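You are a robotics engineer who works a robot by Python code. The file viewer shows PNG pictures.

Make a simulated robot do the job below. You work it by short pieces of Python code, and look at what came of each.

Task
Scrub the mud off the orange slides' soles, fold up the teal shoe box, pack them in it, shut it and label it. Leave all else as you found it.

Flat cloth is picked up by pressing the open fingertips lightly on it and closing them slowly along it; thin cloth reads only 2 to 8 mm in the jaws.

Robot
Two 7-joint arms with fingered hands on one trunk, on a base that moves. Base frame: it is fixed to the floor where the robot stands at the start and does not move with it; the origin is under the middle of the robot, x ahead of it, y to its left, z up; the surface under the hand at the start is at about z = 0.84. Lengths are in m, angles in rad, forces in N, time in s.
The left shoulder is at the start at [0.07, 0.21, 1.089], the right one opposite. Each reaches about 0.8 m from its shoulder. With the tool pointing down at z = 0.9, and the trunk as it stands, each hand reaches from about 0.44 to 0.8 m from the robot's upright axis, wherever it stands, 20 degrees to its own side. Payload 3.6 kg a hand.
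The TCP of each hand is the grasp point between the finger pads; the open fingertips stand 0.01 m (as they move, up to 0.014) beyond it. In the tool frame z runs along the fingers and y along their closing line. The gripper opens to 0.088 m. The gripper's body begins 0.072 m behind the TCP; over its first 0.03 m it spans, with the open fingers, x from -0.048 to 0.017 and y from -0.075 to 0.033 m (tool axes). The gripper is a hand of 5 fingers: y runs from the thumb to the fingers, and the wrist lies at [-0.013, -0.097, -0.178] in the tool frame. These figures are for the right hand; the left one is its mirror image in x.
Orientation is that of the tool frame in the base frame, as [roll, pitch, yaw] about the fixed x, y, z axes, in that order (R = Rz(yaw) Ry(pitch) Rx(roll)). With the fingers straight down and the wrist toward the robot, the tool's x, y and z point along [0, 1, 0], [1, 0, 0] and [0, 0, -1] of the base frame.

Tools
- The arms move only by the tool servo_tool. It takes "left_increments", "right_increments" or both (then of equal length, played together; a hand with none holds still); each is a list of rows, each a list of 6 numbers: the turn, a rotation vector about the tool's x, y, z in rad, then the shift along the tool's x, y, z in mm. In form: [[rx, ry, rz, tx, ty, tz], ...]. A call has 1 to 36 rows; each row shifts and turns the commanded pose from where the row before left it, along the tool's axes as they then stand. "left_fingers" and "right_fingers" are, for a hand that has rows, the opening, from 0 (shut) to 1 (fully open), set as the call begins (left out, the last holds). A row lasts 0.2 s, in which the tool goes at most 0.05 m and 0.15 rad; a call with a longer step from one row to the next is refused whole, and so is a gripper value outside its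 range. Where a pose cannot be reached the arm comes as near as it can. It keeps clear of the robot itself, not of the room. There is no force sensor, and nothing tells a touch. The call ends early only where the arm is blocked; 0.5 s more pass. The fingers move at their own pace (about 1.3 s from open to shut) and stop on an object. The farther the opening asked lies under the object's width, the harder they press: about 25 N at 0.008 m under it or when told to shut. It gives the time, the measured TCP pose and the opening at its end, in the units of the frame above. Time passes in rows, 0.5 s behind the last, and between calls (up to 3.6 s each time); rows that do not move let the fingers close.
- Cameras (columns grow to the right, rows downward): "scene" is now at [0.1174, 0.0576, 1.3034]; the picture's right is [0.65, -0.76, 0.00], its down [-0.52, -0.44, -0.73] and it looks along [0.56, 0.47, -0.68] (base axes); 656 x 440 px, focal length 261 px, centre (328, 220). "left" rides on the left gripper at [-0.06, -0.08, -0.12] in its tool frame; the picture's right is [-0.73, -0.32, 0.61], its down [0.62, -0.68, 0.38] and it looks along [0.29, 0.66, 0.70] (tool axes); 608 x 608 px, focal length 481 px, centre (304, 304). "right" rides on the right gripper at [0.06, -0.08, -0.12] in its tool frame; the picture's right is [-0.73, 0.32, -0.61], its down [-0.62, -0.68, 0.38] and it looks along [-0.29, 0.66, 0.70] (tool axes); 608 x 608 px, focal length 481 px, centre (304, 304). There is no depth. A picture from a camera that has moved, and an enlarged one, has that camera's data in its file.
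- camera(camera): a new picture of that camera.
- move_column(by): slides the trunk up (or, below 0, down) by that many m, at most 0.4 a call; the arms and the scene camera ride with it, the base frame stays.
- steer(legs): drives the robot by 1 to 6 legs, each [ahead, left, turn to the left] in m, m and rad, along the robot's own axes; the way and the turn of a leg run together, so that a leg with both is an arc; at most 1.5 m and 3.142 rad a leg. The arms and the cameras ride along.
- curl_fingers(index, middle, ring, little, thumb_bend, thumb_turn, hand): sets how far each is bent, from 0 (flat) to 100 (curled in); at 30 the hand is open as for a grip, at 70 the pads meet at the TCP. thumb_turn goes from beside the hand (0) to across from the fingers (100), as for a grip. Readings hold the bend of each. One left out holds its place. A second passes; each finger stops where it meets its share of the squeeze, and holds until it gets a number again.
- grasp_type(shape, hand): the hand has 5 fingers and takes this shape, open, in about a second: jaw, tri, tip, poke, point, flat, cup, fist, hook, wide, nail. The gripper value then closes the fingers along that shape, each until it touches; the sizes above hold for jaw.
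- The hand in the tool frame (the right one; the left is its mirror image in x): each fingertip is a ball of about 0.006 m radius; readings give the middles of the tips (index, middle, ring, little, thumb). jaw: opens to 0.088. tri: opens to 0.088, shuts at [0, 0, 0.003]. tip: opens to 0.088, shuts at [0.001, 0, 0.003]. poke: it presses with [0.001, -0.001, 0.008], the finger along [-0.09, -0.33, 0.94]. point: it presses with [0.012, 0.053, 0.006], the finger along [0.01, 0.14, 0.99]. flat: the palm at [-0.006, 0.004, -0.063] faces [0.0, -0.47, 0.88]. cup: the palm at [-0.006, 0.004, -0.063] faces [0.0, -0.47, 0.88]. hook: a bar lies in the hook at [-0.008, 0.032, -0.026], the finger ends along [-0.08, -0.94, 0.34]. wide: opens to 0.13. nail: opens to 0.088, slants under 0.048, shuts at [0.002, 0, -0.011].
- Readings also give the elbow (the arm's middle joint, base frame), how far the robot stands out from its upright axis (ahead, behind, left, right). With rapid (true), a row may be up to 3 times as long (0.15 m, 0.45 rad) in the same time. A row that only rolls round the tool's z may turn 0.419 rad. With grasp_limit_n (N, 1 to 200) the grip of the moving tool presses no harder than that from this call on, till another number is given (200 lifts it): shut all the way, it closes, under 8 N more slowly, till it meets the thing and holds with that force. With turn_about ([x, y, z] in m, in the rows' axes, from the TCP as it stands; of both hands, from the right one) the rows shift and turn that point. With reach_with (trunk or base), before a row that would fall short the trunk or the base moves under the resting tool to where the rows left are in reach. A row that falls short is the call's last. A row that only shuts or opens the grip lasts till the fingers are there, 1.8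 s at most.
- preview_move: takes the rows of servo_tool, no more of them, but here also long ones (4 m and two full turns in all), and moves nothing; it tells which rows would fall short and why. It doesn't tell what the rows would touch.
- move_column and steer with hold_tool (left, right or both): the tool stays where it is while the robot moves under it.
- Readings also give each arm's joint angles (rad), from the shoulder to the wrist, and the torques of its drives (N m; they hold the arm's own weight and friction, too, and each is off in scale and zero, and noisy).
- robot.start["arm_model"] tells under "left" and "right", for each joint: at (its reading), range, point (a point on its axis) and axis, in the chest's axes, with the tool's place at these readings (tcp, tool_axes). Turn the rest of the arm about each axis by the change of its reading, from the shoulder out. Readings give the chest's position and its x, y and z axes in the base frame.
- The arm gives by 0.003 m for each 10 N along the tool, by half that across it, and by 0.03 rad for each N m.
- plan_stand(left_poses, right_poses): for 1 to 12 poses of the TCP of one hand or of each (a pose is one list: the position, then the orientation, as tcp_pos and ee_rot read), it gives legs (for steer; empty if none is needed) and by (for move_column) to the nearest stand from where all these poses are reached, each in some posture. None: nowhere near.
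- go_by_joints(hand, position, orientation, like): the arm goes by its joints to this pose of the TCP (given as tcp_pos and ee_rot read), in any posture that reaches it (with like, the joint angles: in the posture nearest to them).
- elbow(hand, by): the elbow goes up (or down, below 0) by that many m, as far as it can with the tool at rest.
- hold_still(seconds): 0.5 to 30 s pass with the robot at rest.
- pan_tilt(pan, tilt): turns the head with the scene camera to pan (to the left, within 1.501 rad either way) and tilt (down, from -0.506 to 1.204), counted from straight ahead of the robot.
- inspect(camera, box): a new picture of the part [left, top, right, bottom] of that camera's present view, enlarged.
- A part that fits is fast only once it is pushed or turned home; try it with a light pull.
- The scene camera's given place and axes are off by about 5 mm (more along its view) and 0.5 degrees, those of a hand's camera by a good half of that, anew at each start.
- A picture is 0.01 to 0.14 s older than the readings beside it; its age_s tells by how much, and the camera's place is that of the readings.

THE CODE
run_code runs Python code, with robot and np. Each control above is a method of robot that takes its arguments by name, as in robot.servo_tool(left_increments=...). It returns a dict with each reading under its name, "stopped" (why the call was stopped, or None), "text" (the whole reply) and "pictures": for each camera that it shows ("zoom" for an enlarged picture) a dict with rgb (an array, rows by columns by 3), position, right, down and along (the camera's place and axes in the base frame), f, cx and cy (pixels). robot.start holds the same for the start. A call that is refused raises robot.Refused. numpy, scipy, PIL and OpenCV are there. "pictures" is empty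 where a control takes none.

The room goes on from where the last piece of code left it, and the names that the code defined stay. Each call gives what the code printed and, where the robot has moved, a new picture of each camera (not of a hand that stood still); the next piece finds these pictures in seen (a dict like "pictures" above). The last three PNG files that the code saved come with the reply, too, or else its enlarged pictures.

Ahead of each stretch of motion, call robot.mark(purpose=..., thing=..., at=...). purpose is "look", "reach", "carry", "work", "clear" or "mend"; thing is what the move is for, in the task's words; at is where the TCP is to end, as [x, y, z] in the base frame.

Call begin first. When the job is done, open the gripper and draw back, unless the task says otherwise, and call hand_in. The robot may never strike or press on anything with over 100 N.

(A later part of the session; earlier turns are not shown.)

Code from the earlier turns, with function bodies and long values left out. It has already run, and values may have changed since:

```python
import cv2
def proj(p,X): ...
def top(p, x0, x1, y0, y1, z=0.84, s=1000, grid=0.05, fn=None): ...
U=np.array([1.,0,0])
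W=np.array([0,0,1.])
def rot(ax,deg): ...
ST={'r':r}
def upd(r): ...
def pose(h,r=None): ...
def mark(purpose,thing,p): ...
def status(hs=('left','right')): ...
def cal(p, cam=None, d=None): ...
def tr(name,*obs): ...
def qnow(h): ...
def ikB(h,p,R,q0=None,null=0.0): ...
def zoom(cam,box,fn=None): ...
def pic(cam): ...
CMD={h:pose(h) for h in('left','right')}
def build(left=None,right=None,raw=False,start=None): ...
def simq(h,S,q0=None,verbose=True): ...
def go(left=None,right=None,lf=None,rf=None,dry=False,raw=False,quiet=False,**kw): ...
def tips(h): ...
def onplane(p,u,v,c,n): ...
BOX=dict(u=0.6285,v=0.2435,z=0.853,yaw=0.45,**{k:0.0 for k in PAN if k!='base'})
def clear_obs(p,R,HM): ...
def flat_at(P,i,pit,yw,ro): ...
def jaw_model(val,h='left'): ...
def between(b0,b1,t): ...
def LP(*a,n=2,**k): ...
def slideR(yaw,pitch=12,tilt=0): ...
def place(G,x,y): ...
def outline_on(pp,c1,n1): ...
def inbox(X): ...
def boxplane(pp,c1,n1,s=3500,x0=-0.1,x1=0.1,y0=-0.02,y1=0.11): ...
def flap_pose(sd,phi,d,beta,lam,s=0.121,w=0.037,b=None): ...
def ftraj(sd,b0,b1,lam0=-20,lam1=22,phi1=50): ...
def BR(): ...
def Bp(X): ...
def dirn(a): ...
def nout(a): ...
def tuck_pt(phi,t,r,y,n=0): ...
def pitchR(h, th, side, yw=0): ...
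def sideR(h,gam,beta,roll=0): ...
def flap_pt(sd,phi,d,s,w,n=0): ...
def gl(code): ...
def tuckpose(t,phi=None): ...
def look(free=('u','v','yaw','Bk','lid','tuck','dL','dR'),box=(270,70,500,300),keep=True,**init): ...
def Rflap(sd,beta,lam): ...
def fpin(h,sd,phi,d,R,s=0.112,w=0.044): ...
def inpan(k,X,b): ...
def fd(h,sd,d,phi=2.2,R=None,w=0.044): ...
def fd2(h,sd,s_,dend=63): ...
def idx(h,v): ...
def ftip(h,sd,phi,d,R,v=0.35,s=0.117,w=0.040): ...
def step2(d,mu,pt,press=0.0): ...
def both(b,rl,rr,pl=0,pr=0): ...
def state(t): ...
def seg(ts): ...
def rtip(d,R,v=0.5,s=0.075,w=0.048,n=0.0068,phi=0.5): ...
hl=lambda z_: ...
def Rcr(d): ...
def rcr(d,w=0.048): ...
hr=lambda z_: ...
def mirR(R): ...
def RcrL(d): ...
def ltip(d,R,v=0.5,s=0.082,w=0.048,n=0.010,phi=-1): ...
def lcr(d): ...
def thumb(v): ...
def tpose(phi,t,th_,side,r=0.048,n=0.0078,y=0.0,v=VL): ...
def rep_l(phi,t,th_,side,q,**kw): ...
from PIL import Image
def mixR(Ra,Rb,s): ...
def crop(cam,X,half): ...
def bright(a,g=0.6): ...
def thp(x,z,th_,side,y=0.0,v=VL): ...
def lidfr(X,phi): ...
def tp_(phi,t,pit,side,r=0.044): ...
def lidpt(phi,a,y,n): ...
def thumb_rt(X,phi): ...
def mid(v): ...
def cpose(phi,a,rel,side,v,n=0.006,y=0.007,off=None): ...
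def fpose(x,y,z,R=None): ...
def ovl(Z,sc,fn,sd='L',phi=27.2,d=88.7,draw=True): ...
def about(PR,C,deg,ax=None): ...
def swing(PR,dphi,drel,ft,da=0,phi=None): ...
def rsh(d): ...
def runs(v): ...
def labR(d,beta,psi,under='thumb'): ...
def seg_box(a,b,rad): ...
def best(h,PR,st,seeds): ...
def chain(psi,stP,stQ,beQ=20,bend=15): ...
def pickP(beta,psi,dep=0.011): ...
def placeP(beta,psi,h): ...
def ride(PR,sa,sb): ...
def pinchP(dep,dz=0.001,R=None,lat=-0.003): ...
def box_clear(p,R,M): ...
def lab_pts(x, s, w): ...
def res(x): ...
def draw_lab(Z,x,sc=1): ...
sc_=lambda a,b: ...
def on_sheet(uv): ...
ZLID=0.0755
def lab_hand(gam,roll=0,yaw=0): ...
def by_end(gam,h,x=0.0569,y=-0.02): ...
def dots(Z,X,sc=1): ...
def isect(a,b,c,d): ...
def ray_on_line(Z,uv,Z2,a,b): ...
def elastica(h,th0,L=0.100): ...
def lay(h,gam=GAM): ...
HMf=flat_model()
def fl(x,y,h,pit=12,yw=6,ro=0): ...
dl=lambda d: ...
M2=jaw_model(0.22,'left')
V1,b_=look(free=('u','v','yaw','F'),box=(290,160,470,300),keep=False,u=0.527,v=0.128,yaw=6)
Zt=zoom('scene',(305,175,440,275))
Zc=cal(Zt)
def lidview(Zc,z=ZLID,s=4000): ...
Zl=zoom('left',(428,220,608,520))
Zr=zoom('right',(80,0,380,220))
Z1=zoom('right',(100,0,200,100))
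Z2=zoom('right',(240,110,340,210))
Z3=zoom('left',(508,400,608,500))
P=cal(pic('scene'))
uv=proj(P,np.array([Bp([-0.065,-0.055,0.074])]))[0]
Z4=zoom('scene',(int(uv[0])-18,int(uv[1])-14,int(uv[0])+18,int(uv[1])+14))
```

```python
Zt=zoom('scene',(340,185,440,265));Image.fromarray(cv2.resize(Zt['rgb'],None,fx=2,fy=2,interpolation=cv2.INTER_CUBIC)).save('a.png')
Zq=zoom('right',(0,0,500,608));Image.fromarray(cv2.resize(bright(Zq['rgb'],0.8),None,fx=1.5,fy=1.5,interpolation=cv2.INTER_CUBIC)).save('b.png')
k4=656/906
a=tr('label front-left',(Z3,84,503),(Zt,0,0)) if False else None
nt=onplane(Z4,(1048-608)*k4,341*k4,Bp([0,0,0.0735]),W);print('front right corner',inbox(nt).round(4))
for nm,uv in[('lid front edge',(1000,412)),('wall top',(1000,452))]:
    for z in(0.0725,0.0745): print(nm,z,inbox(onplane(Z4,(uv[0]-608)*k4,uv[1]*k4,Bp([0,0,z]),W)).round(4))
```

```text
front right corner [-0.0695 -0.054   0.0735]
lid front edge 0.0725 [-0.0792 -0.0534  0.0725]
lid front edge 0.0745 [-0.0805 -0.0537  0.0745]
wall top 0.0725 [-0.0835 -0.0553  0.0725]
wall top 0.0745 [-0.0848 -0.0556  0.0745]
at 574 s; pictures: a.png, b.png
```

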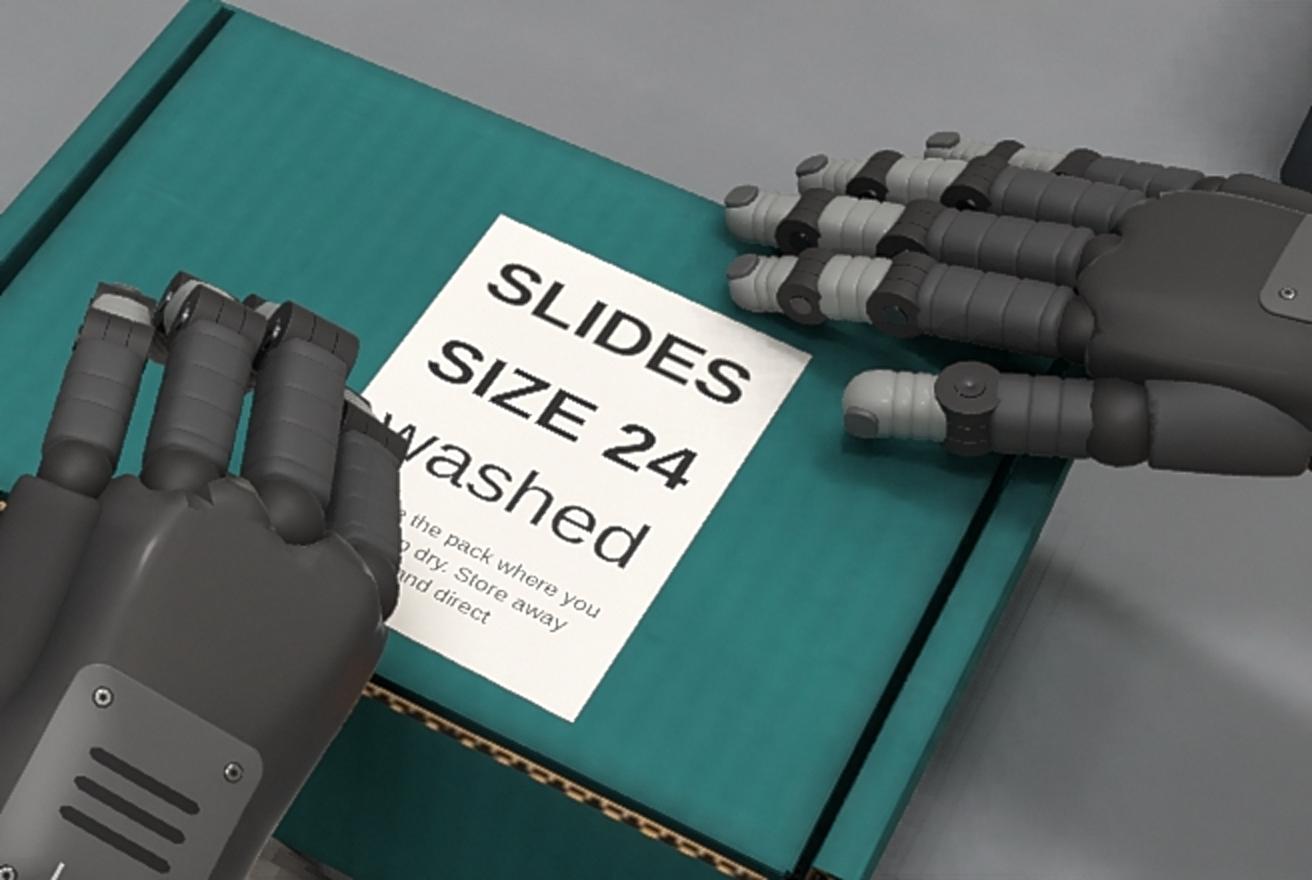

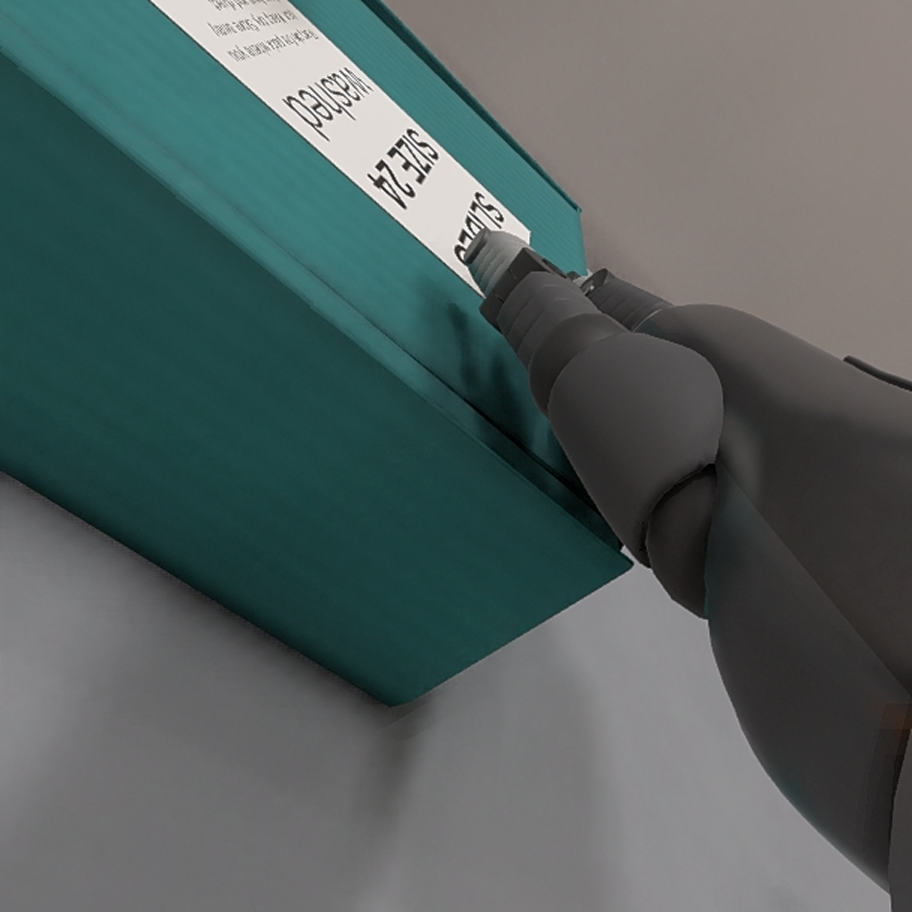

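```python
zl=lambda x:0.0762-0.0033*(0.078-x)/0.155
offR=np.array([0.0005,0.001,-0.002]);offL=np.array([-0.002,-0.001,-0.002])
def fl(x,y,h,pit=5,yw=4,ro=4,sh=0):
    p,R=flat_at(Bp([x+sh,y,zl(x)+0.0062+h]),1,pit,yw,ro);return p-offR,R
RpL=labR(BR()@U,36,0);RpL=rot(W,-4)@RpL
def lp(x,z=0.046,y=-0.012): return Bp([x,y,z])-RpL@mid(0.22)-offL,RpL
for x in(0.03,-0.03):
    p,R=fl(x,0.008,0);X=inbox(p+offR+HMf[:,:3]@R.T);bot=X[:,2]-HMf[:,3]-zl(X[:,0])
    print(x,'tips',X[[5,11,17,23,43-3]].round(3).tolist());print('  heights',(bot*1000).round(0).astype(int).tolist())
C1=CMD['left']
LwA=[(Bp([-0.128,0.008,0.085]),mixR(C1[1],RpL,0.55),3),lp(-0.094)+(4,)]
RwA=[(CMD['right'][0]+W*0.006,CMD['right'][1],1),fl(0.034,0.004,0.006)+(4,),fl(0.032,0.008,-0.002)+(2,)]
LwB=[lp(-0.086)+(2,),lp(-0.0865+0.035)+(6,)]
RwB=[fl(0.028,0.008,-0.002)+(2,),fl(-0.03,0.008,-0.002,sh=0.035)+(6,)]
SA=build(LwA,RwA);SB=build(LwB,RwB,start={'left':SA['left'][-1],'right':SA['right'][-1]});ql,qr=qnow('left'),qnow('right')
for (p,R),(p2,R2) in zip(SA['left']+SB['left'],SA['right']+SB['right']):
    ql,e,J=ikB('left',p,R,ql);qr,e2,J2=ikB('right',p2,R2,qr);Xl=p+offL+M2[:,:3]@R.T;Xr=p2+offR+HMf[:,:3]@R2.T
    D=np.linalg.norm(Xr[:,None]-Xl[None],axis=2)-HMf[:,3][:,None]-M2[:,3][None]
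    print(round(e,4),round(e2,4),ql.round(2),J[3].round(2),qr[5].round(2),'hands %.3f'%D.min(),box_clear(p+offL,R,M2),'mat',clear_obs(p+offL,R,M2)['mat'],clear_obs(p2,R2,HMf)['mat'])
```

```text
0.03 tips [[0.01, 0.001, 0.082], [0.03, 0.008, 0.081], [0.047, -0.002, 0.081], [0.065, -0.024, 0.078], [-0.016, -0.035, 0.09]]
  heights [4, 3, 3, 2, 2, 1, 2, 1, 1, 1, 0, 0, 1, 1, 0, 0, -1, -1, 1, 0, -1, -3, -4, -5, 3, 4, 6, 4, 6, 8, 6, 7, 9, 3, 3, 3, 3, 7, 7, 8, 9, 10, 39, 28]
-0.03 tips [[-0.05, 0.001, 0.081], [-0.03, 0.008, 0.08], [-0.013, -0.002, 0.08], [0.005, -0.024, 0.076], [-0.076, -0.035, 0.089]]
  heights [4, 3, 3, 2, 2, 1, 2, 1, 1, 1, 0, 0, 1, 1, 0, 0, -1, -1, 1, 0, -1, -3, -4, -5, 3, 4, 6, 4, 6, 8, 6, 7, 9, 3, 3, 3, 3, 7, 7, 8, 9, 10, 39, 28]
0.0 0.0 [ 0.44  0.65 -1.26  2.23 -1.1  -1.14  1.07] [0.03 0.28 0.96] -0.69 hands 0.136 (0.034, 29) mat 0.107 0.082
0.0 0.0001 [ 0.39  0.71 -1.27  2.25 -1.1  -1.09  1.21] [0.01 0.29 0.96] -0.66 hands 0.137 (0.037, 0) mat 0.095 0.083
0.0 0.0 [ 0.36  0.74 -1.27  2.25 -1.11 -1.04  1.34] [0.   0.29 0.96] -0.62 hands 0.126 (0.032, 0) mat 0.084 0.084
0.0 0.0 [ 0.36  0.74 -1.27  2.21 -1.1  -0.99  1.44] [0.   0.29 0.96] -0.57 hands 0.105 (0.026, 0) mat 0.071 0.082
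0.0 0.0002 [ 0.36  0.72 -1.27  2.16 -1.09 -0.93  1.53] [0.   0.28 0.96] -0.54 hands 0.088 (0.018, 5) mat 0.054 0.08
0.0 0.0 [ 0.37  0.69 -1.27  2.11 -1.09 -0.89  1.61] [0.01 0.28 0.96] -0.53 hands 0.079 (0.009, 5) mat 0.04 0.076
0.0 0.0 [ 0.37  0.68 -1.27  2.08 -1.09 -0.86  1.65] [0.01 0.28 0.95] -0.53 hands 0.074 (0.005, 5) mat 0.032 0.072
0.0 0.0 [ 0.38  0.68 -1.27  2.07 -1.08 -0.86  1.65] [0.02 0.28 0.95] -0.52 hands 0.069 (0.001, 5) mat 0.03 0.072
0.0 0.0 [ 0.39  0.67 -1.27  2.05 -1.07 -0.85  1.65] [0.02 0.28 0.95] -0.52 hands 0.063 (-0.003, 5) mat 0.026 0.072
0.0001 0.0001 [ 0.4   0.66 -1.26  2.04 -1.06 -0.84  1.65] [0.02 0.28 0.95] -0.51 hands 0.054 (-0.007, 6) mat 0.022 0.072
0.0001 0.0001 [ 0.41  0.64 -1.26  2.02 -1.05 -0.83  1.65] [0.03 0.28 0.95] -0.49 hands 0.044 (-0.007, 1) mat 0.018 0.072
0.0001 0.0001 [ 0.43  0.63 -1.26  2.   -1.04 -0.83  1.65] [0.03 0.28 0.95] -0.48 hands 0.034 (-0.008, 2) mat 0.015 0.071
0.0001 0.0001 [ 0.44  0.62 -1.25  1.98 -1.03 -0.82  1.65] [0.04 0.27 0.95] -0.47 hands 0.025 (-0.008, 2) mat 0.014 0.071
0.0 0.0001 [ 0.45  0.61 -1.25  1.96 -1.03 -0.81  1.65] [0.04 0.27 0.95] -0.46 hands 0.017 (-0.008, 2) mat 0.014 0.071
0.0 0.0 [ 0.45  0.6  -1.25  1.96 -1.02 -0.81  1.65] [0.04 0.27 0.95] -0.45 hands 0.012 (-0.008, 2) mat 0.014 0.071
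at 574 s; pictures: none, as the robot has not moved
```

```python
def fl(x,y,h,pit=6,yw=4,ro=2,sh=0):
    p,R=flat_at(Bp([x+sh,y,zl(x)+0.0062+h]),1,pit,yw,ro);return p-offR,R
LwA=[(Bp([-0.128,0.008,0.085]),mixR(C1[1],RpL,0.5),3),lp(-0.094,0.048)+(4,)]
RwA=[(CMD['right'][0]+W*0.006,CMD['right'][1],1),fl(0.034,0.004,0.006)+(4,),fl(0.032,0.008,-0.002)+(2,)]
mark('reach','label',RwA[-1][0])
r=go(left=LwA,right=RwA)
print(inbox(tips('right')).round(4),inbox(tips('left')).round(4),ST['r']['right_bend'])
ZS=crop('scene',Bp([-0.02,-0.02,0.07]),55);Image.fromarray(cv2.resize(ZS['rgb'],None,fx=1.8,fy=1.8,interpolation=cv2.INTER_CUBIC)).save('a.png')
```

```text
left t 575.8 at [0.4312 0.0925 0.8886] dev mm [-2.  -0.7 -2.8] deg [ 0.1  0.1 -0. ] open 0.0183 q [0.368, 0.681, -1.276, 2.089, -1.086, -0.871, 1.635] el [0.01 0.28 0.95] tq [4.85, 2.99, 3.43, 6.76, -0.34, 0.09, 0.06]
right t 575.8 at [0.5609 0.0657 0.8861] dev mm [1.3 2.1 0.8] deg [-0.2  0.1  0.1] open 0.0 q [1.045, 0.773, -1.365, 1.574, 1.904, -0.518, -0.803] el [ 0.48 -0.36  1.07] tq [11.55, 0.68, 4.67, 2.05, 0.22, 0.37, 0.07]
[[ 0.0132  0.001   0.0836]
 [ 0.0335  0.0101  0.083 ]
 [ 0.0499  0.0003  0.0829]
 [ 0.068  -0.0232  0.0848]
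 [-0.0131 -0.0341  0.0899]] [[-0.0953 -0.0262  0.0456]
 [-0.0955 -0.0108  0.0467]
 [-0.0967  0.0026  0.0482]
 [-0.1022  0.0156  0.0559]
 [-0.1141 -0.0192  0.0222]] [0.0, 0.0, 0.0, 0.0, 32.0, 0.0]
at 576 s; pictures: scene, right, left, a.png
```

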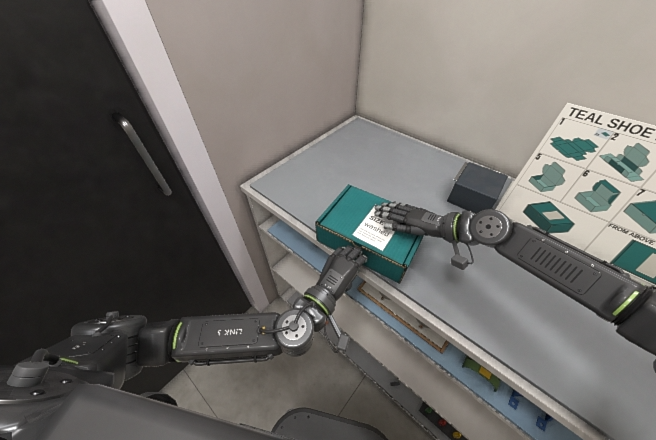

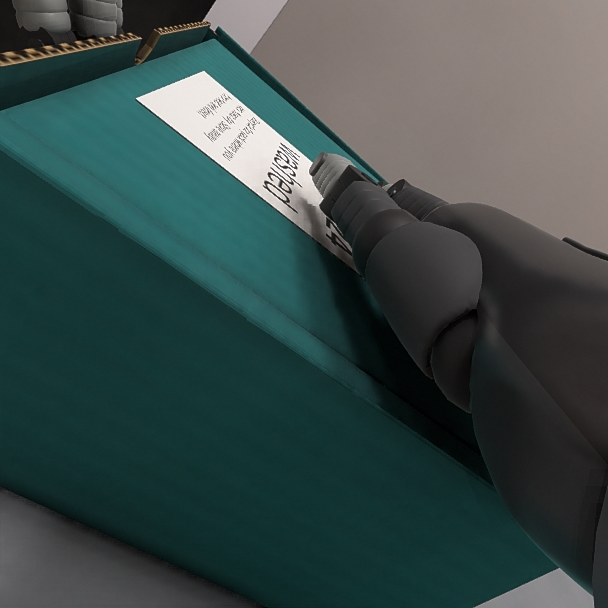

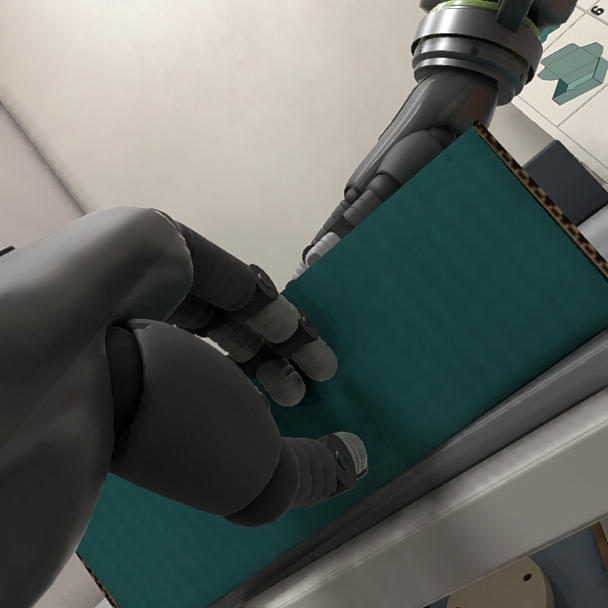

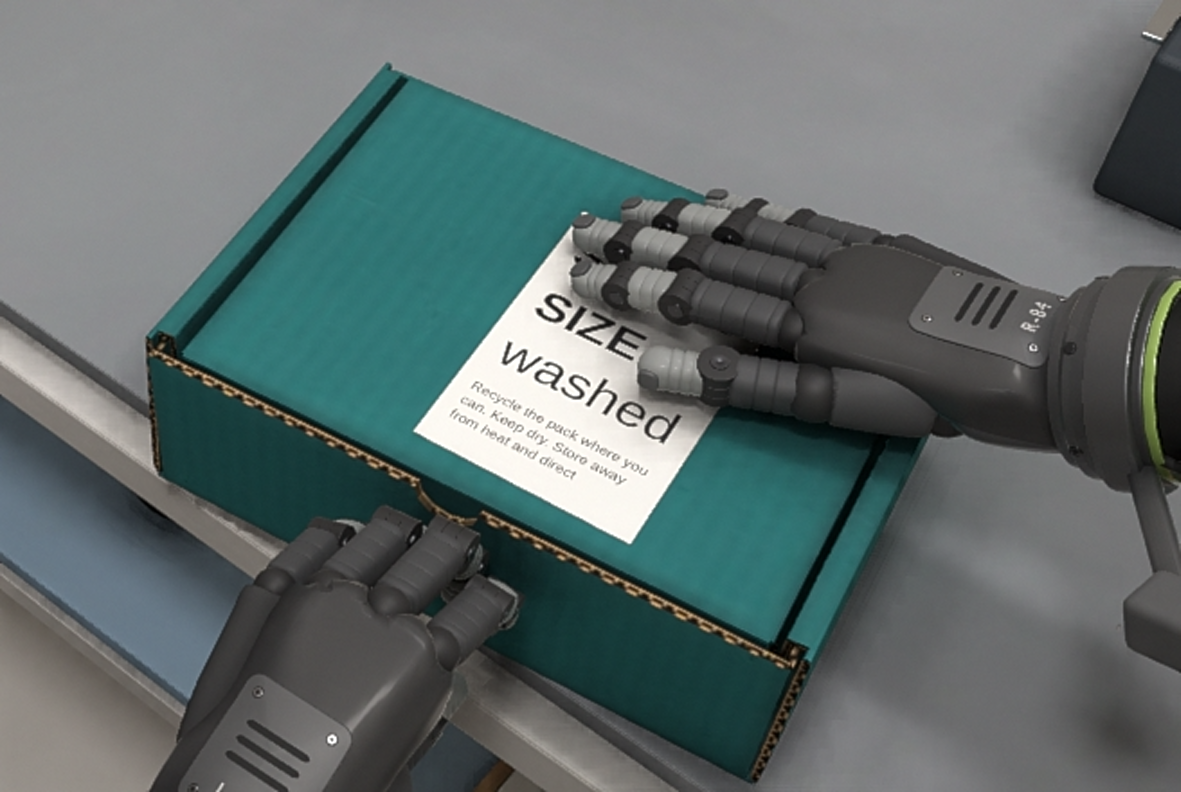

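```python
LwB=[lp(-0.0865+0.005,0.048)+(3,)];RwB=[fl(0.023,0.008,-0.003,sh=0.005)+(3,)]
mark('work','label',RwB[-1][0])
r=go(left=LwB,right=RwB)
BOX0=dict(BOX)
V1,b_=look(free=('u','v','yaw','F'),box=(290,160,470,300),keep=False,u=BOX['u']+0.004)
BOX.update(b_);Image.fromarray(lidview(cal(zoom('scene',(305,170,440,275))))).save('c.png');BOX.update(BOX0)
```

```text
left t 577.1 at [0.4443 0.0938 0.89  ] dev mm [-1.3 -1.4 -1.4] deg [ 0.2 -0.2  0.2] open 0.0175 q [0.389, 0.656, -1.264, 2.056, -1.066, -0.855, 1.63] el [0.02 0.28 0.95] tq [5.65, 1.53, 4.34, 6.28, -0.38, -0.09, 0.06]
right t 577.1 at [0.5561 0.0643 0.8847] dev mm [0.4 1.3 0.6] deg [ 0.   0.1 -0.1] open 0.0 q [1.042, 0.778, -1.37, 1.592, 1.894, -0.504, -0.789] el [ 0.49 -0.36  1.07] tq [10.87, 1.33, 3.7, 1.71, 0.14, -0.05, 0.04]
fit {'u': (np.float64(0.5411), 0.1), 'v': (np.float64(0.131), 0.1), 'yaw': (np.float64(10.9), 0.1), 'F': (np.float64(91.3), 0.1)}
at 577 s; pictures: scene, right, left, a.png, b.png, c.png
```

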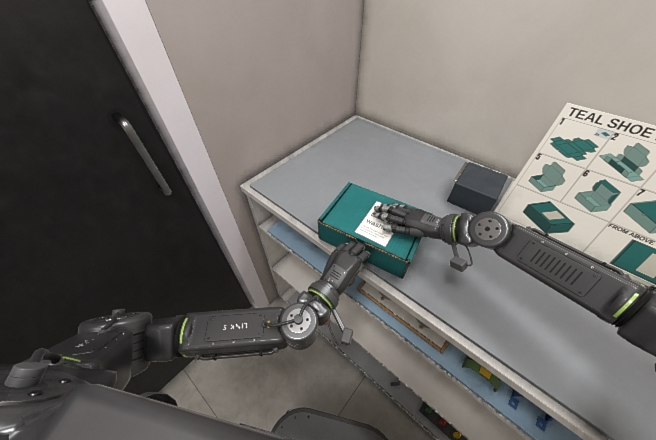

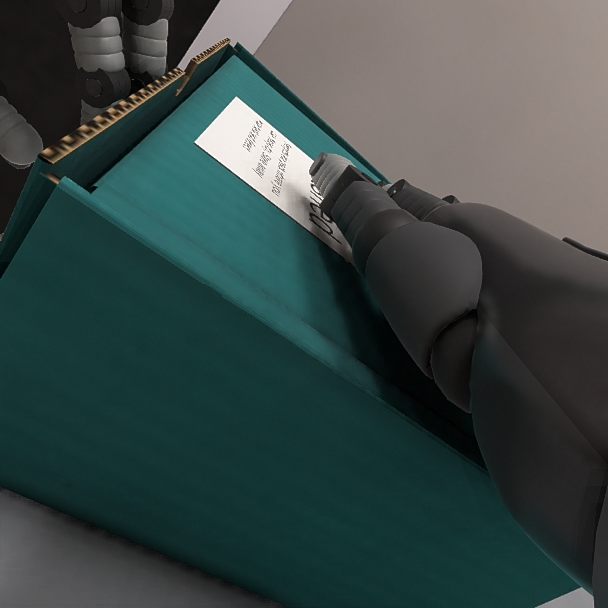

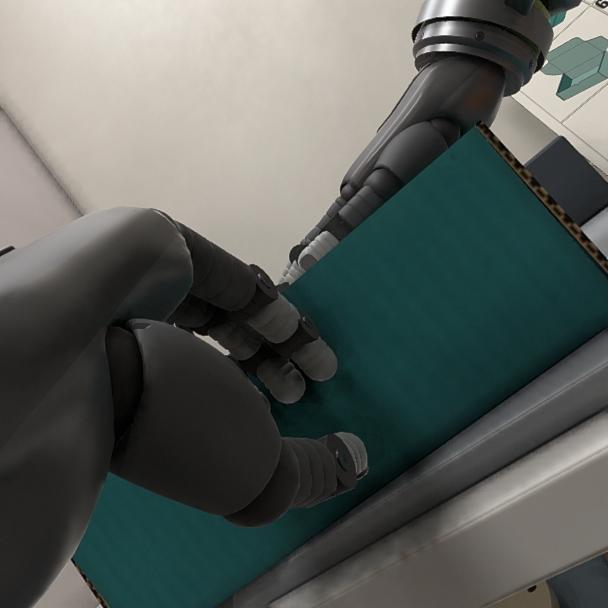

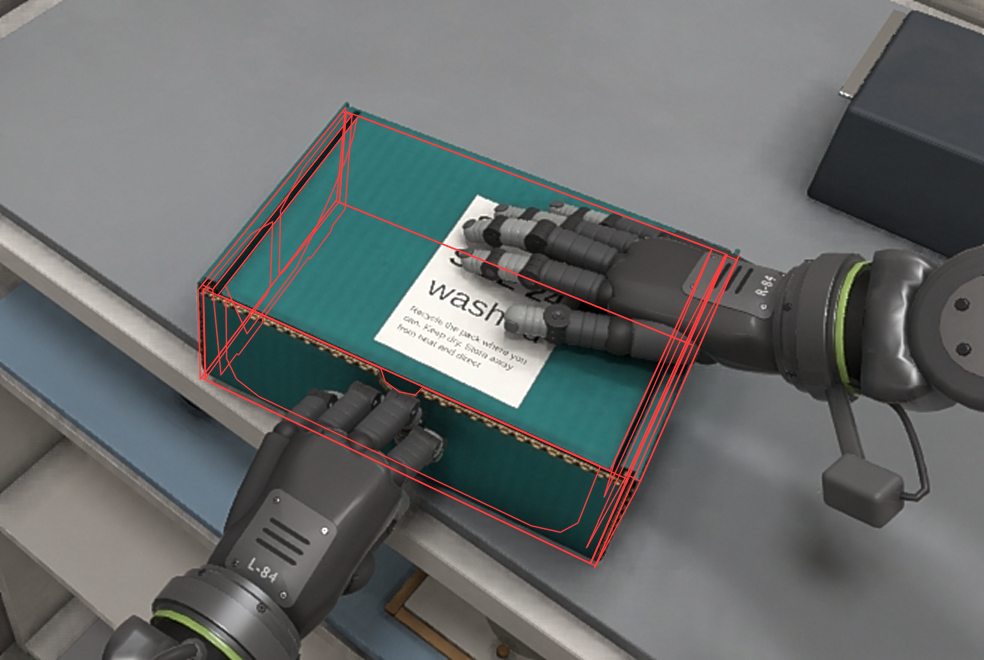

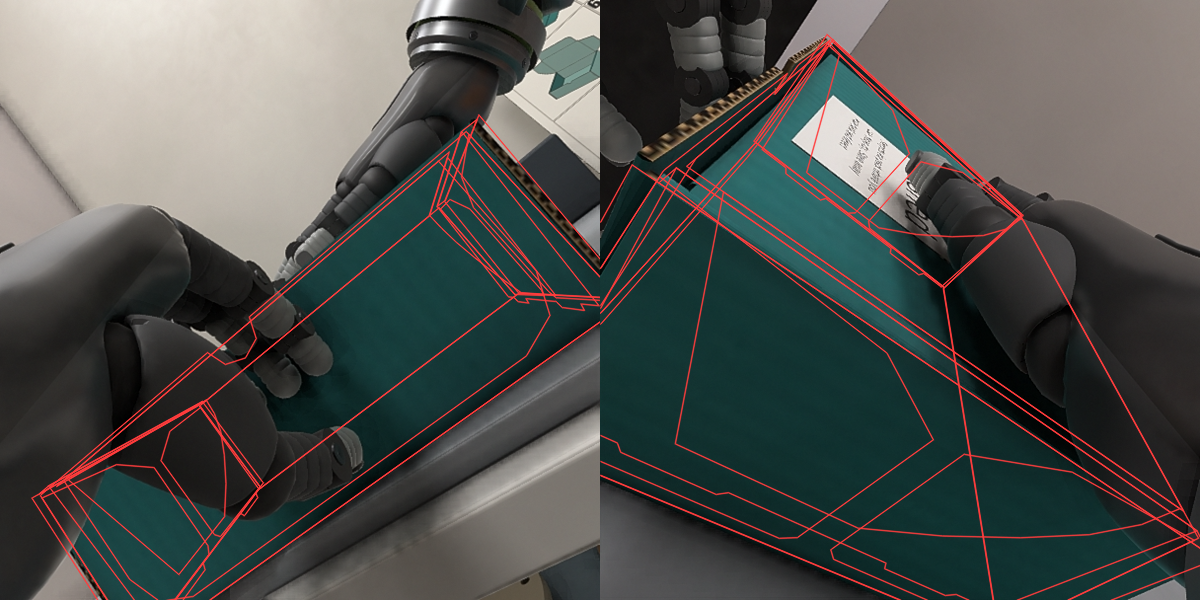

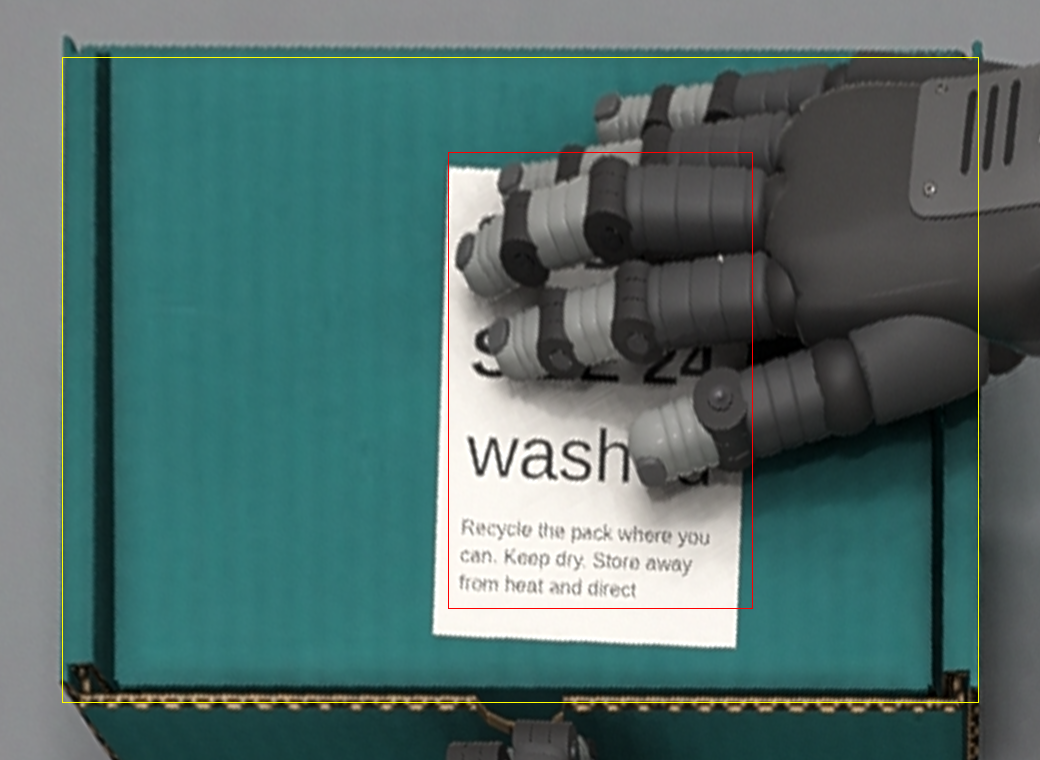

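```python
LwB=[lp(-0.0585,0.048,y=-0.008)+(6,)];RwB=[fl(-0.034,0.012,-0.003,sh=0.034)+(6,)]
mark('work','label',RwB[-1][0])
r=go(left=LwB,right=RwB)
print(inbox(tips('right')).round(4))
V1,b_=look(free=('u','v','yaw'),box=(290,150,470,290),keep=False,u=BOX['u']+0.034,v=BOX['v']+0.005,yaw=13,F=87)
```

```text
left t 579.0 at [0.465  0.101  0.8905] dev mm [-2.7 -1.7 -0.9] deg [ 0.1 -0.2  0.1] open 0.0175 q [0.426, 0.621, -1.241, 1.993, -1.031, -0.817, 1.632] el [0.04 0.27 0.95] tq [6.14, 1.26, 4.42, 6.08, -0.31, -0.04, 0.07]
right t 579.0 at [0.5285 0.0635 0.8819] dev mm [ 1.1  0.9 -1. ] deg [ 0.1  0.  -0.1] open 0.0 q [1.056, 0.808, -1.436, 1.703, 1.766, -0.422, -0.637] el [ 0.49 -0.36  1.08] tq [10.14, 1.6, 3.87, 2.7, 0.17, 0.13, 0.05]
[[-0.0189  0.0036  0.0798]
 [ 0.0014  0.0128  0.0788]
 [ 0.0184  0.0025  0.078 ]
 [ 0.0358 -0.0209  0.0809]
 [-0.0455 -0.0314  0.0858]]
fit {'u': (np.float64(0.5645), 0.1), 'v': (np.float64(0.1388), 0.1), 'yaw': (np.float64(11.6), 0.0)}
at 579 s; pictures: scene, right, left, a.png, b.png
```

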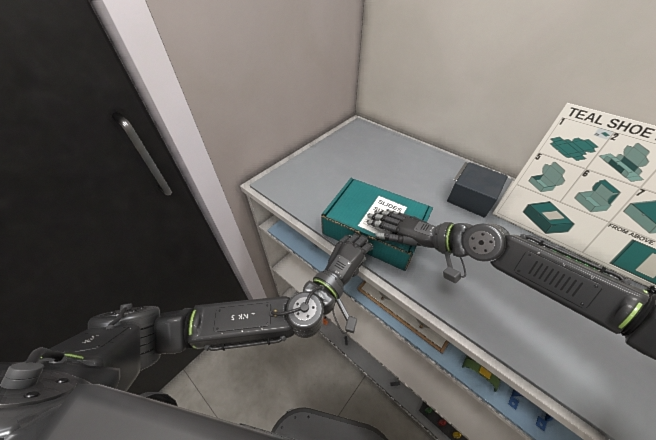

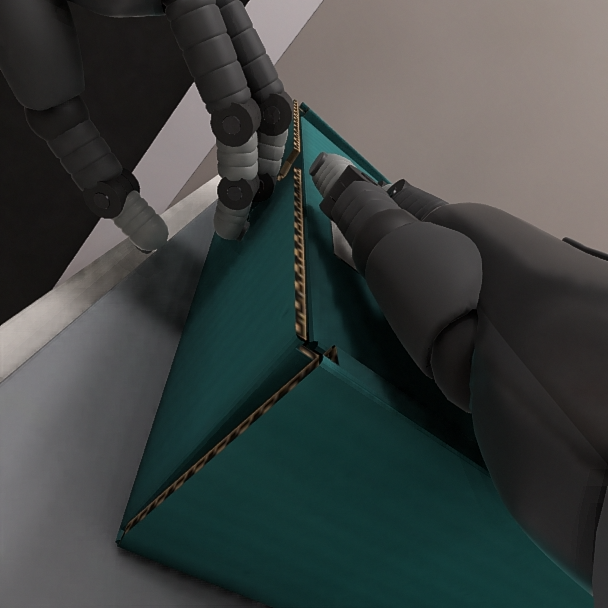

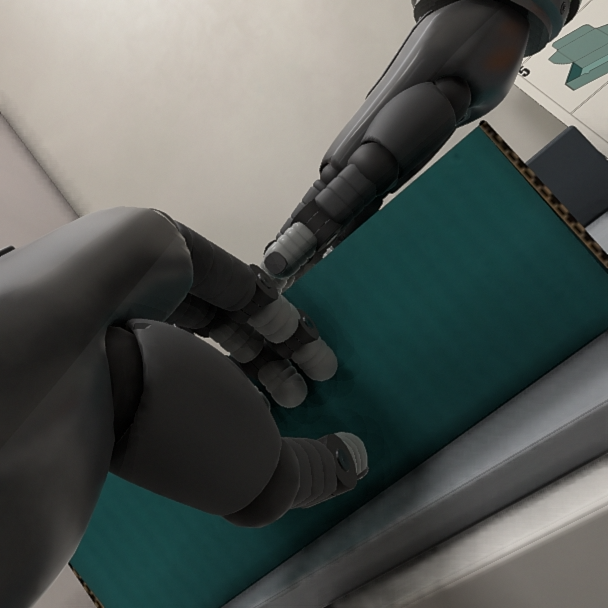

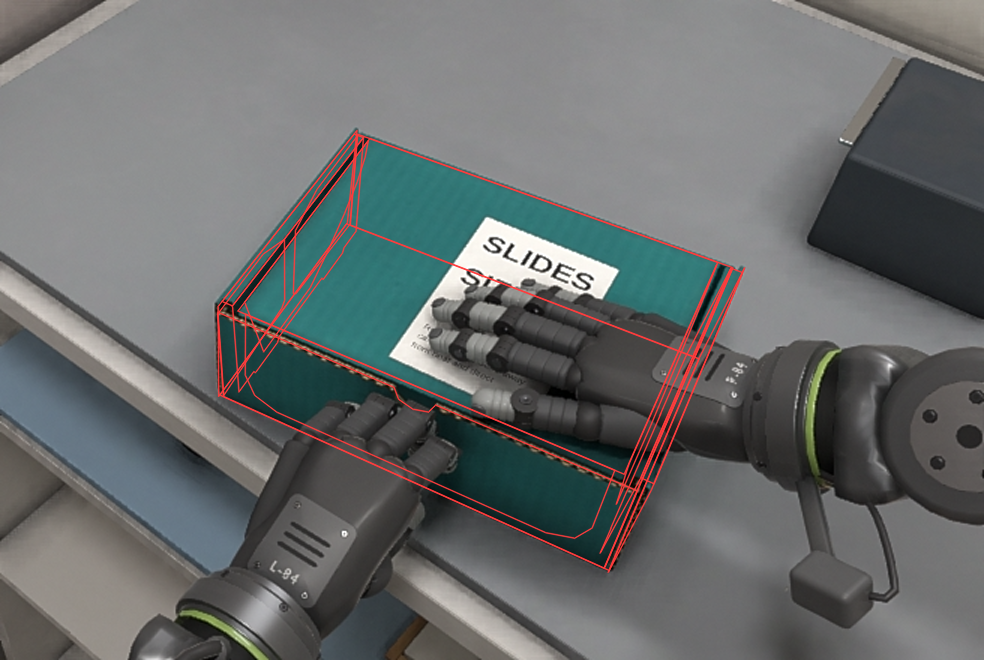

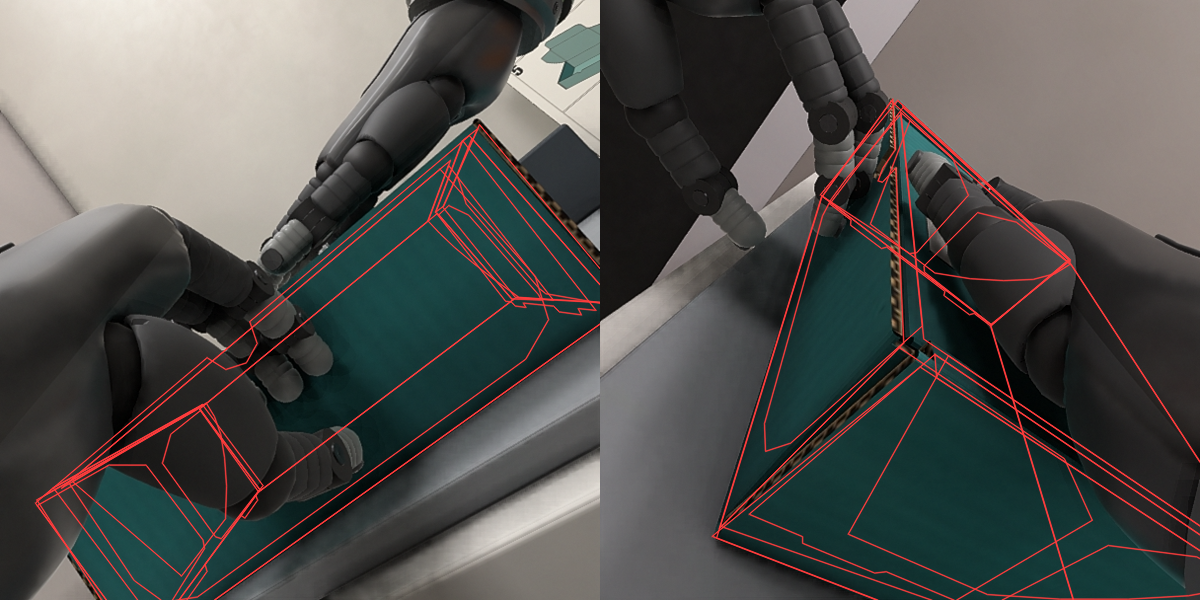

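```python
BOX.update(b_)
C1=CMD['left'];C2=CMD['right']
L1=[(C1[0]+BR()@np.array([-0.04,0.012,0.012]),C1[1],3)];R1=[(C2[0]+np.array([0,-0.005,0.045]),C2[1],3)]
L2=[(np.array([0.39,0.22,1.02]),rot(W,-12)@C1[1],5)];R2=[(np.array([0.53,-0.12,1.0]),C2[1],5)]
Sa=build(L1,R1);Sb=build(L2,R2,start={'left':Sa['left'][-1],'right':Sa['right'][-1]})
simq('left',Sa['left']+Sb['left']);simq('right',Sa['right']+Sb['right'])
M1=jaw_model(1.0,'left');print([box_clear(p,R,M1)[0] for p,R in Sb['left']],[clear_obs(p,R,M1)['mat'] for p,R in Sb['left']])
```

```text
sim left err 0.0002 margin 0.19 q [ 0.51  1.3  -0.98  2.32 -0.93 -0.39  2.04] elbow v 0.28..0.37 zmin 0.96
 sim right err 0.0002 margin 0.45 q [ 1.06  1.44 -1.23  2.07  2.24 -0.67 -0.95] elbow v -0.52..-0.37 zmin 1.08
[0.033, 0.057, 0.086, 0.094, 0.102] [0.061, 0.083, 0.111, 0.136, 0.151]
at 579 s; pictures: none, as the robot has not moved
```

```python
R2=[(np.array([0.585,-0.085,1.0]),C2[1],5)]
Sb=build(L2,R2,start={'left':Sa['left'][-1],'right':Sa['right'][-1]});simq('right',Sa['right']+Sb['right'])
mark('clear','teal shoe box',L2[-1][0])
r=go(left=L1,right=R1);r=go(left=L2,right=R2,lf=1.0)
status()
Za=zoom('scene',(310,160,450,280));Zb=zoom('scene',(430,90,656,320))
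Image.fromarray(cv2.resize(Za['rgb'],None,fx=2,fy=2,interpolation=cv2.INTER_CUBIC)).save('a.png');Image.fromarray(cv2.resize(Zb['rgb'],None,fx=2,fy=2,interpolation=cv2.INTER_CUBIC)).save('b.png')
```

```text
sim right err 0.0002 margin 0.64 q [ 1.11  1.23 -1.2   1.82  2.2  -0.78 -0.93] elbow v -0.48..-0.37 zmin 1.08
left t 580.3 at [0.4254 0.1035 0.9013] dev mm [-0.7 -2.8 -2.1] deg [ 0.1 -0.1  0. ] open 0.0176 q [0.375, 0.737, -1.258, 2.145, -1.051, -0.867, 1.625] el [0.   0.29 0.96] tq [4.53, 3.02, 3.14, 7.0, -0.37, -0.12, 0.05]
right t 580.3 at [0.5291 0.0591 0.9284] dev mm [1.7 1.5 0.5] deg [-0.1  0.1  0.2] open 0.0 q [1.168, 0.862, -1.456, 1.792, 1.745, -0.468, -0.513] el [ 0.49 -0.38  1.11] tq [11.38, 1.52, 5.1, 1.83, 0.25, 0.58, 0.02]
left t 581.9 at [0.3873 0.2181 1.0171] dev mm [-2.7 -1.9 -2.9] deg [-0.1  0.4  0.2] open 0.0802 q [0.494, 1.299, -0.97, 2.334, -0.892, -0.401, 1.995] el [-0.08  0.36  1.1 ] tq [4.19, 7.16, 5.14, 3.96, -0.22, -0.5, 0.07]
right t 581.9 at [ 0.5858 -0.0828  1.0001] dev mm [0.8 2.2 0.1] deg [-0.1  0.1  0.1] open 0.0 q [1.107, 1.234, -1.194, 1.815, 2.201, -0.78, -0.934] el [ 0.44 -0.48  1.14] tq [9.03, 3.65, 5.12, 1.13, 0.48, 0.33, 0.05]
t 581.9 base [ 0.0427 -0.14  ] 28.9 chest [ 0.047  -0.1352  1.1893] out [0.572, 0.267, 0.57, 0.56]
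left p [0.3873 0.2181 1.0171] z [ 0.8   -0.098 -0.593] y [ 0.589 -0.068  0.806] open 0.0802 q [0.494, 1.299, -0.97, 2.334, -0.892, -0.401, 1.995] el [-0.078  0.365  1.105] tq [4.19, 7.16, 5.14, 3.96, -0.22, -0.5, 0.07] bend [31.0, 30.0, 30.0, 33.0, 34.0, 97.0]
right p [ 0.5858 -0.0828  1.0001] z [-0.066  0.371 -0.926] y [-0.065  0.925  0.375] open 0.0 q [1.107, 1.234, -1.194, 1.815, 2.201, -0.78, -0.934] el [ 0.444 -0.476  1.138] tq [9.03, 3.65, 5.12, 1.13, 0.48, 0.33, 0.05] bend [0.0, 1.0, 0.0, 0.0, 32.0, 0.0]
at 583 s; pictures: scene, right, left, a.png, b.png
```

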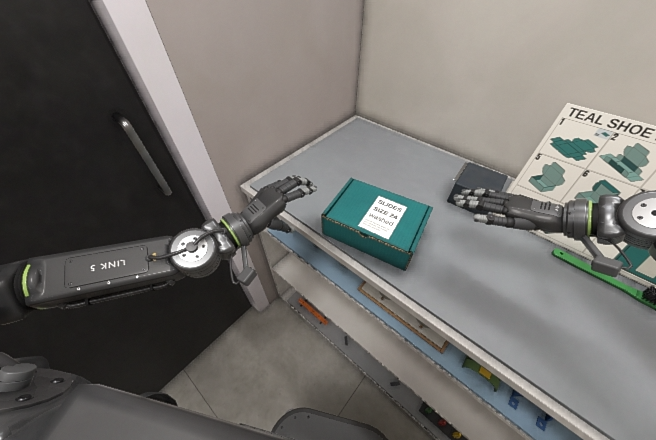

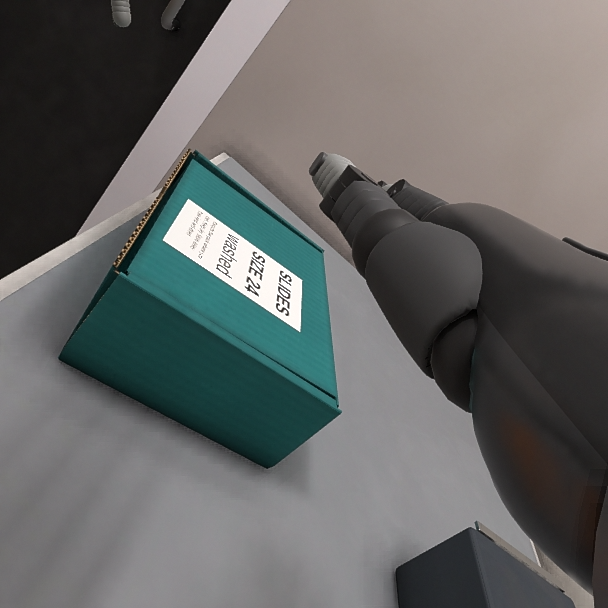

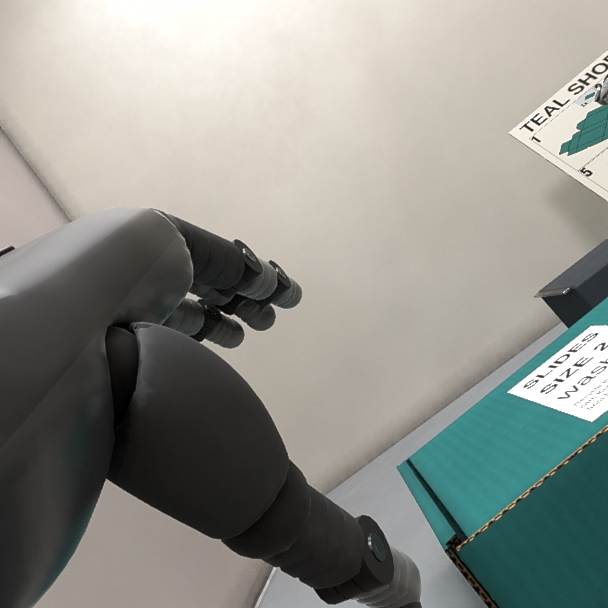

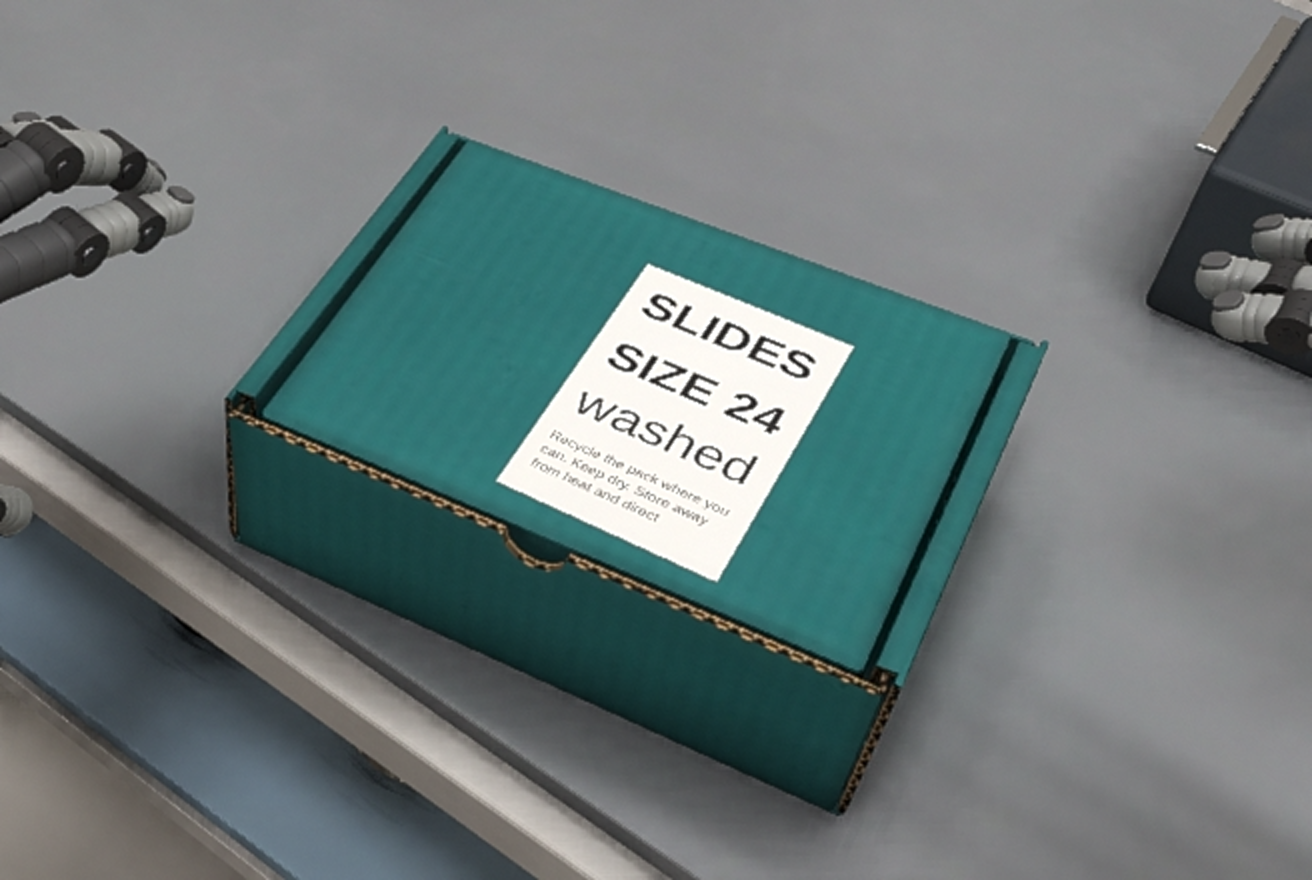

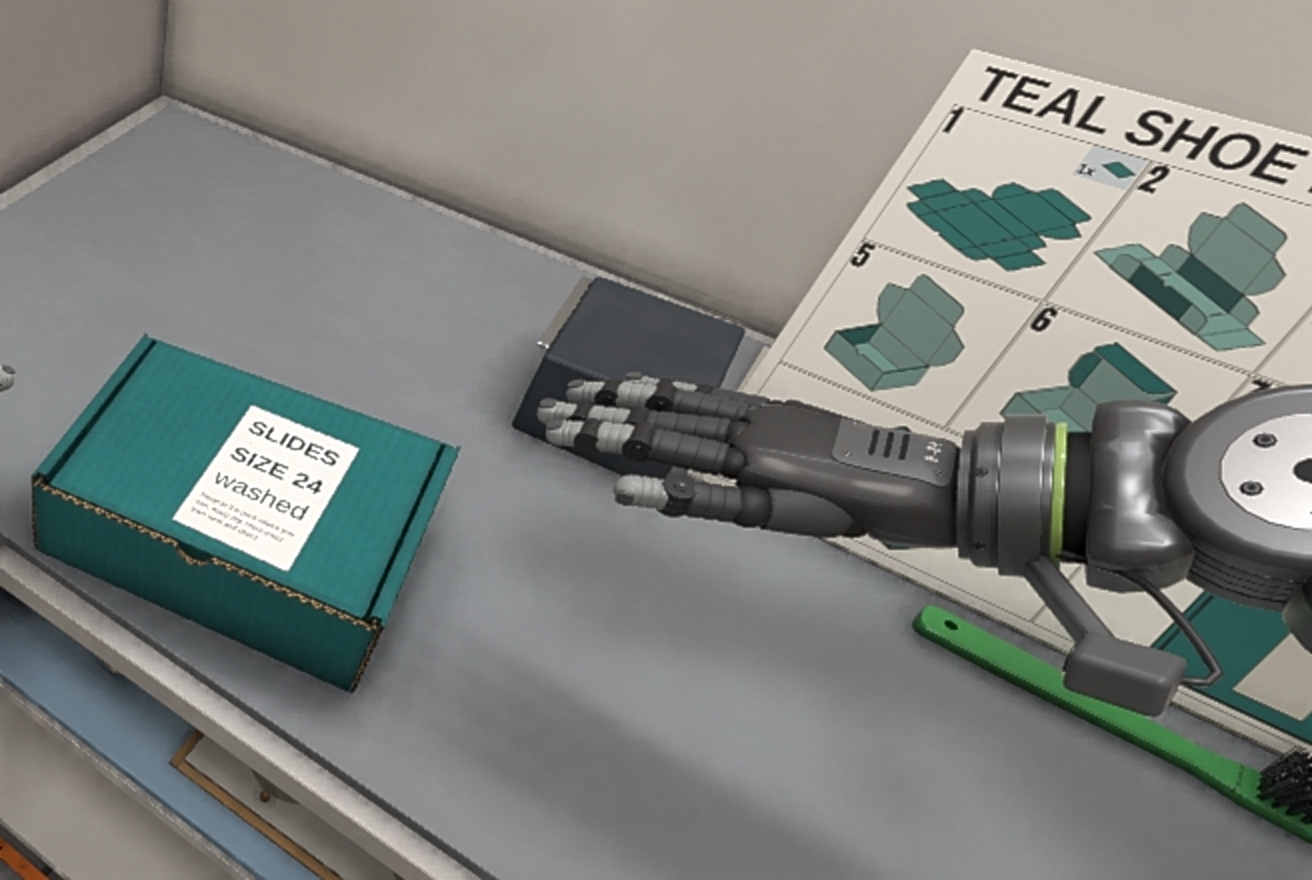

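```python
mark('clear','teal shoe box',pose('right')[0])
r=upd(robot.grasp_type(shape='jaw',hand='right'));print(r['stopped'],r['right_opening'],r['left_opening'])
V1,b_=look(free=('u','v','yaw','F'),box=(290,150,470,290),keep=True)
Zr=V1[2]
cs=[]
for nm,a,b in[('back-left',(647,263),(302,279)),('back-right',(854,346),(300,332)),('front-left',(496,481),(188,199)),('front-right',(718,581),(163,239))]:
    cs.append(inbox(tr(nm,(Za,a[0]/2,a[1]/2),(ZR_ if False else seen['right']|{'cam':'right'},*b))))
cs=np.array(cs);print(cs.round(4),'centre',cs.mean(0).round(4))
s0=dict(robot.start['pictures']['scene'],cam='scene');s1=pic('scene')
Image.fromarray(np.vstack([top(cal(s),0.44,1.0,-0.6,0.56,z=0.855,s=800) for s in(s0,s1)])).save('c.png')
```

```text
None 0.0814 0.0802
fit {'u': (np.float64(0.5649), 0.1), 'v': (np.float64(0.1391), 0.0), 'yaw': (np.float64(11.4), 0.0), 'F': (np.float64(89.1), 0.1)}
back-left [0.6088 0.1657 0.9296] [0.0003 0.0003]
back-right [0.6215 0.0904 0.9289] [0.0002 0.0002]
front-left [0.497  0.1477 0.9249] [0.0004 0.0004]
front-right [0.509  0.072  0.9261] [0.0005 0.0005]
[[ 0.0483  0.0174  0.0771]
 [ 0.0458 -0.0589  0.0764]
 [-0.0649  0.0219  0.0724]
 [-0.0682 -0.0546  0.0736]] centre [-0.0097 -0.0185  0.0749]
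at 587 s; pictures: scene, right, a.png, b.png, c.png
```

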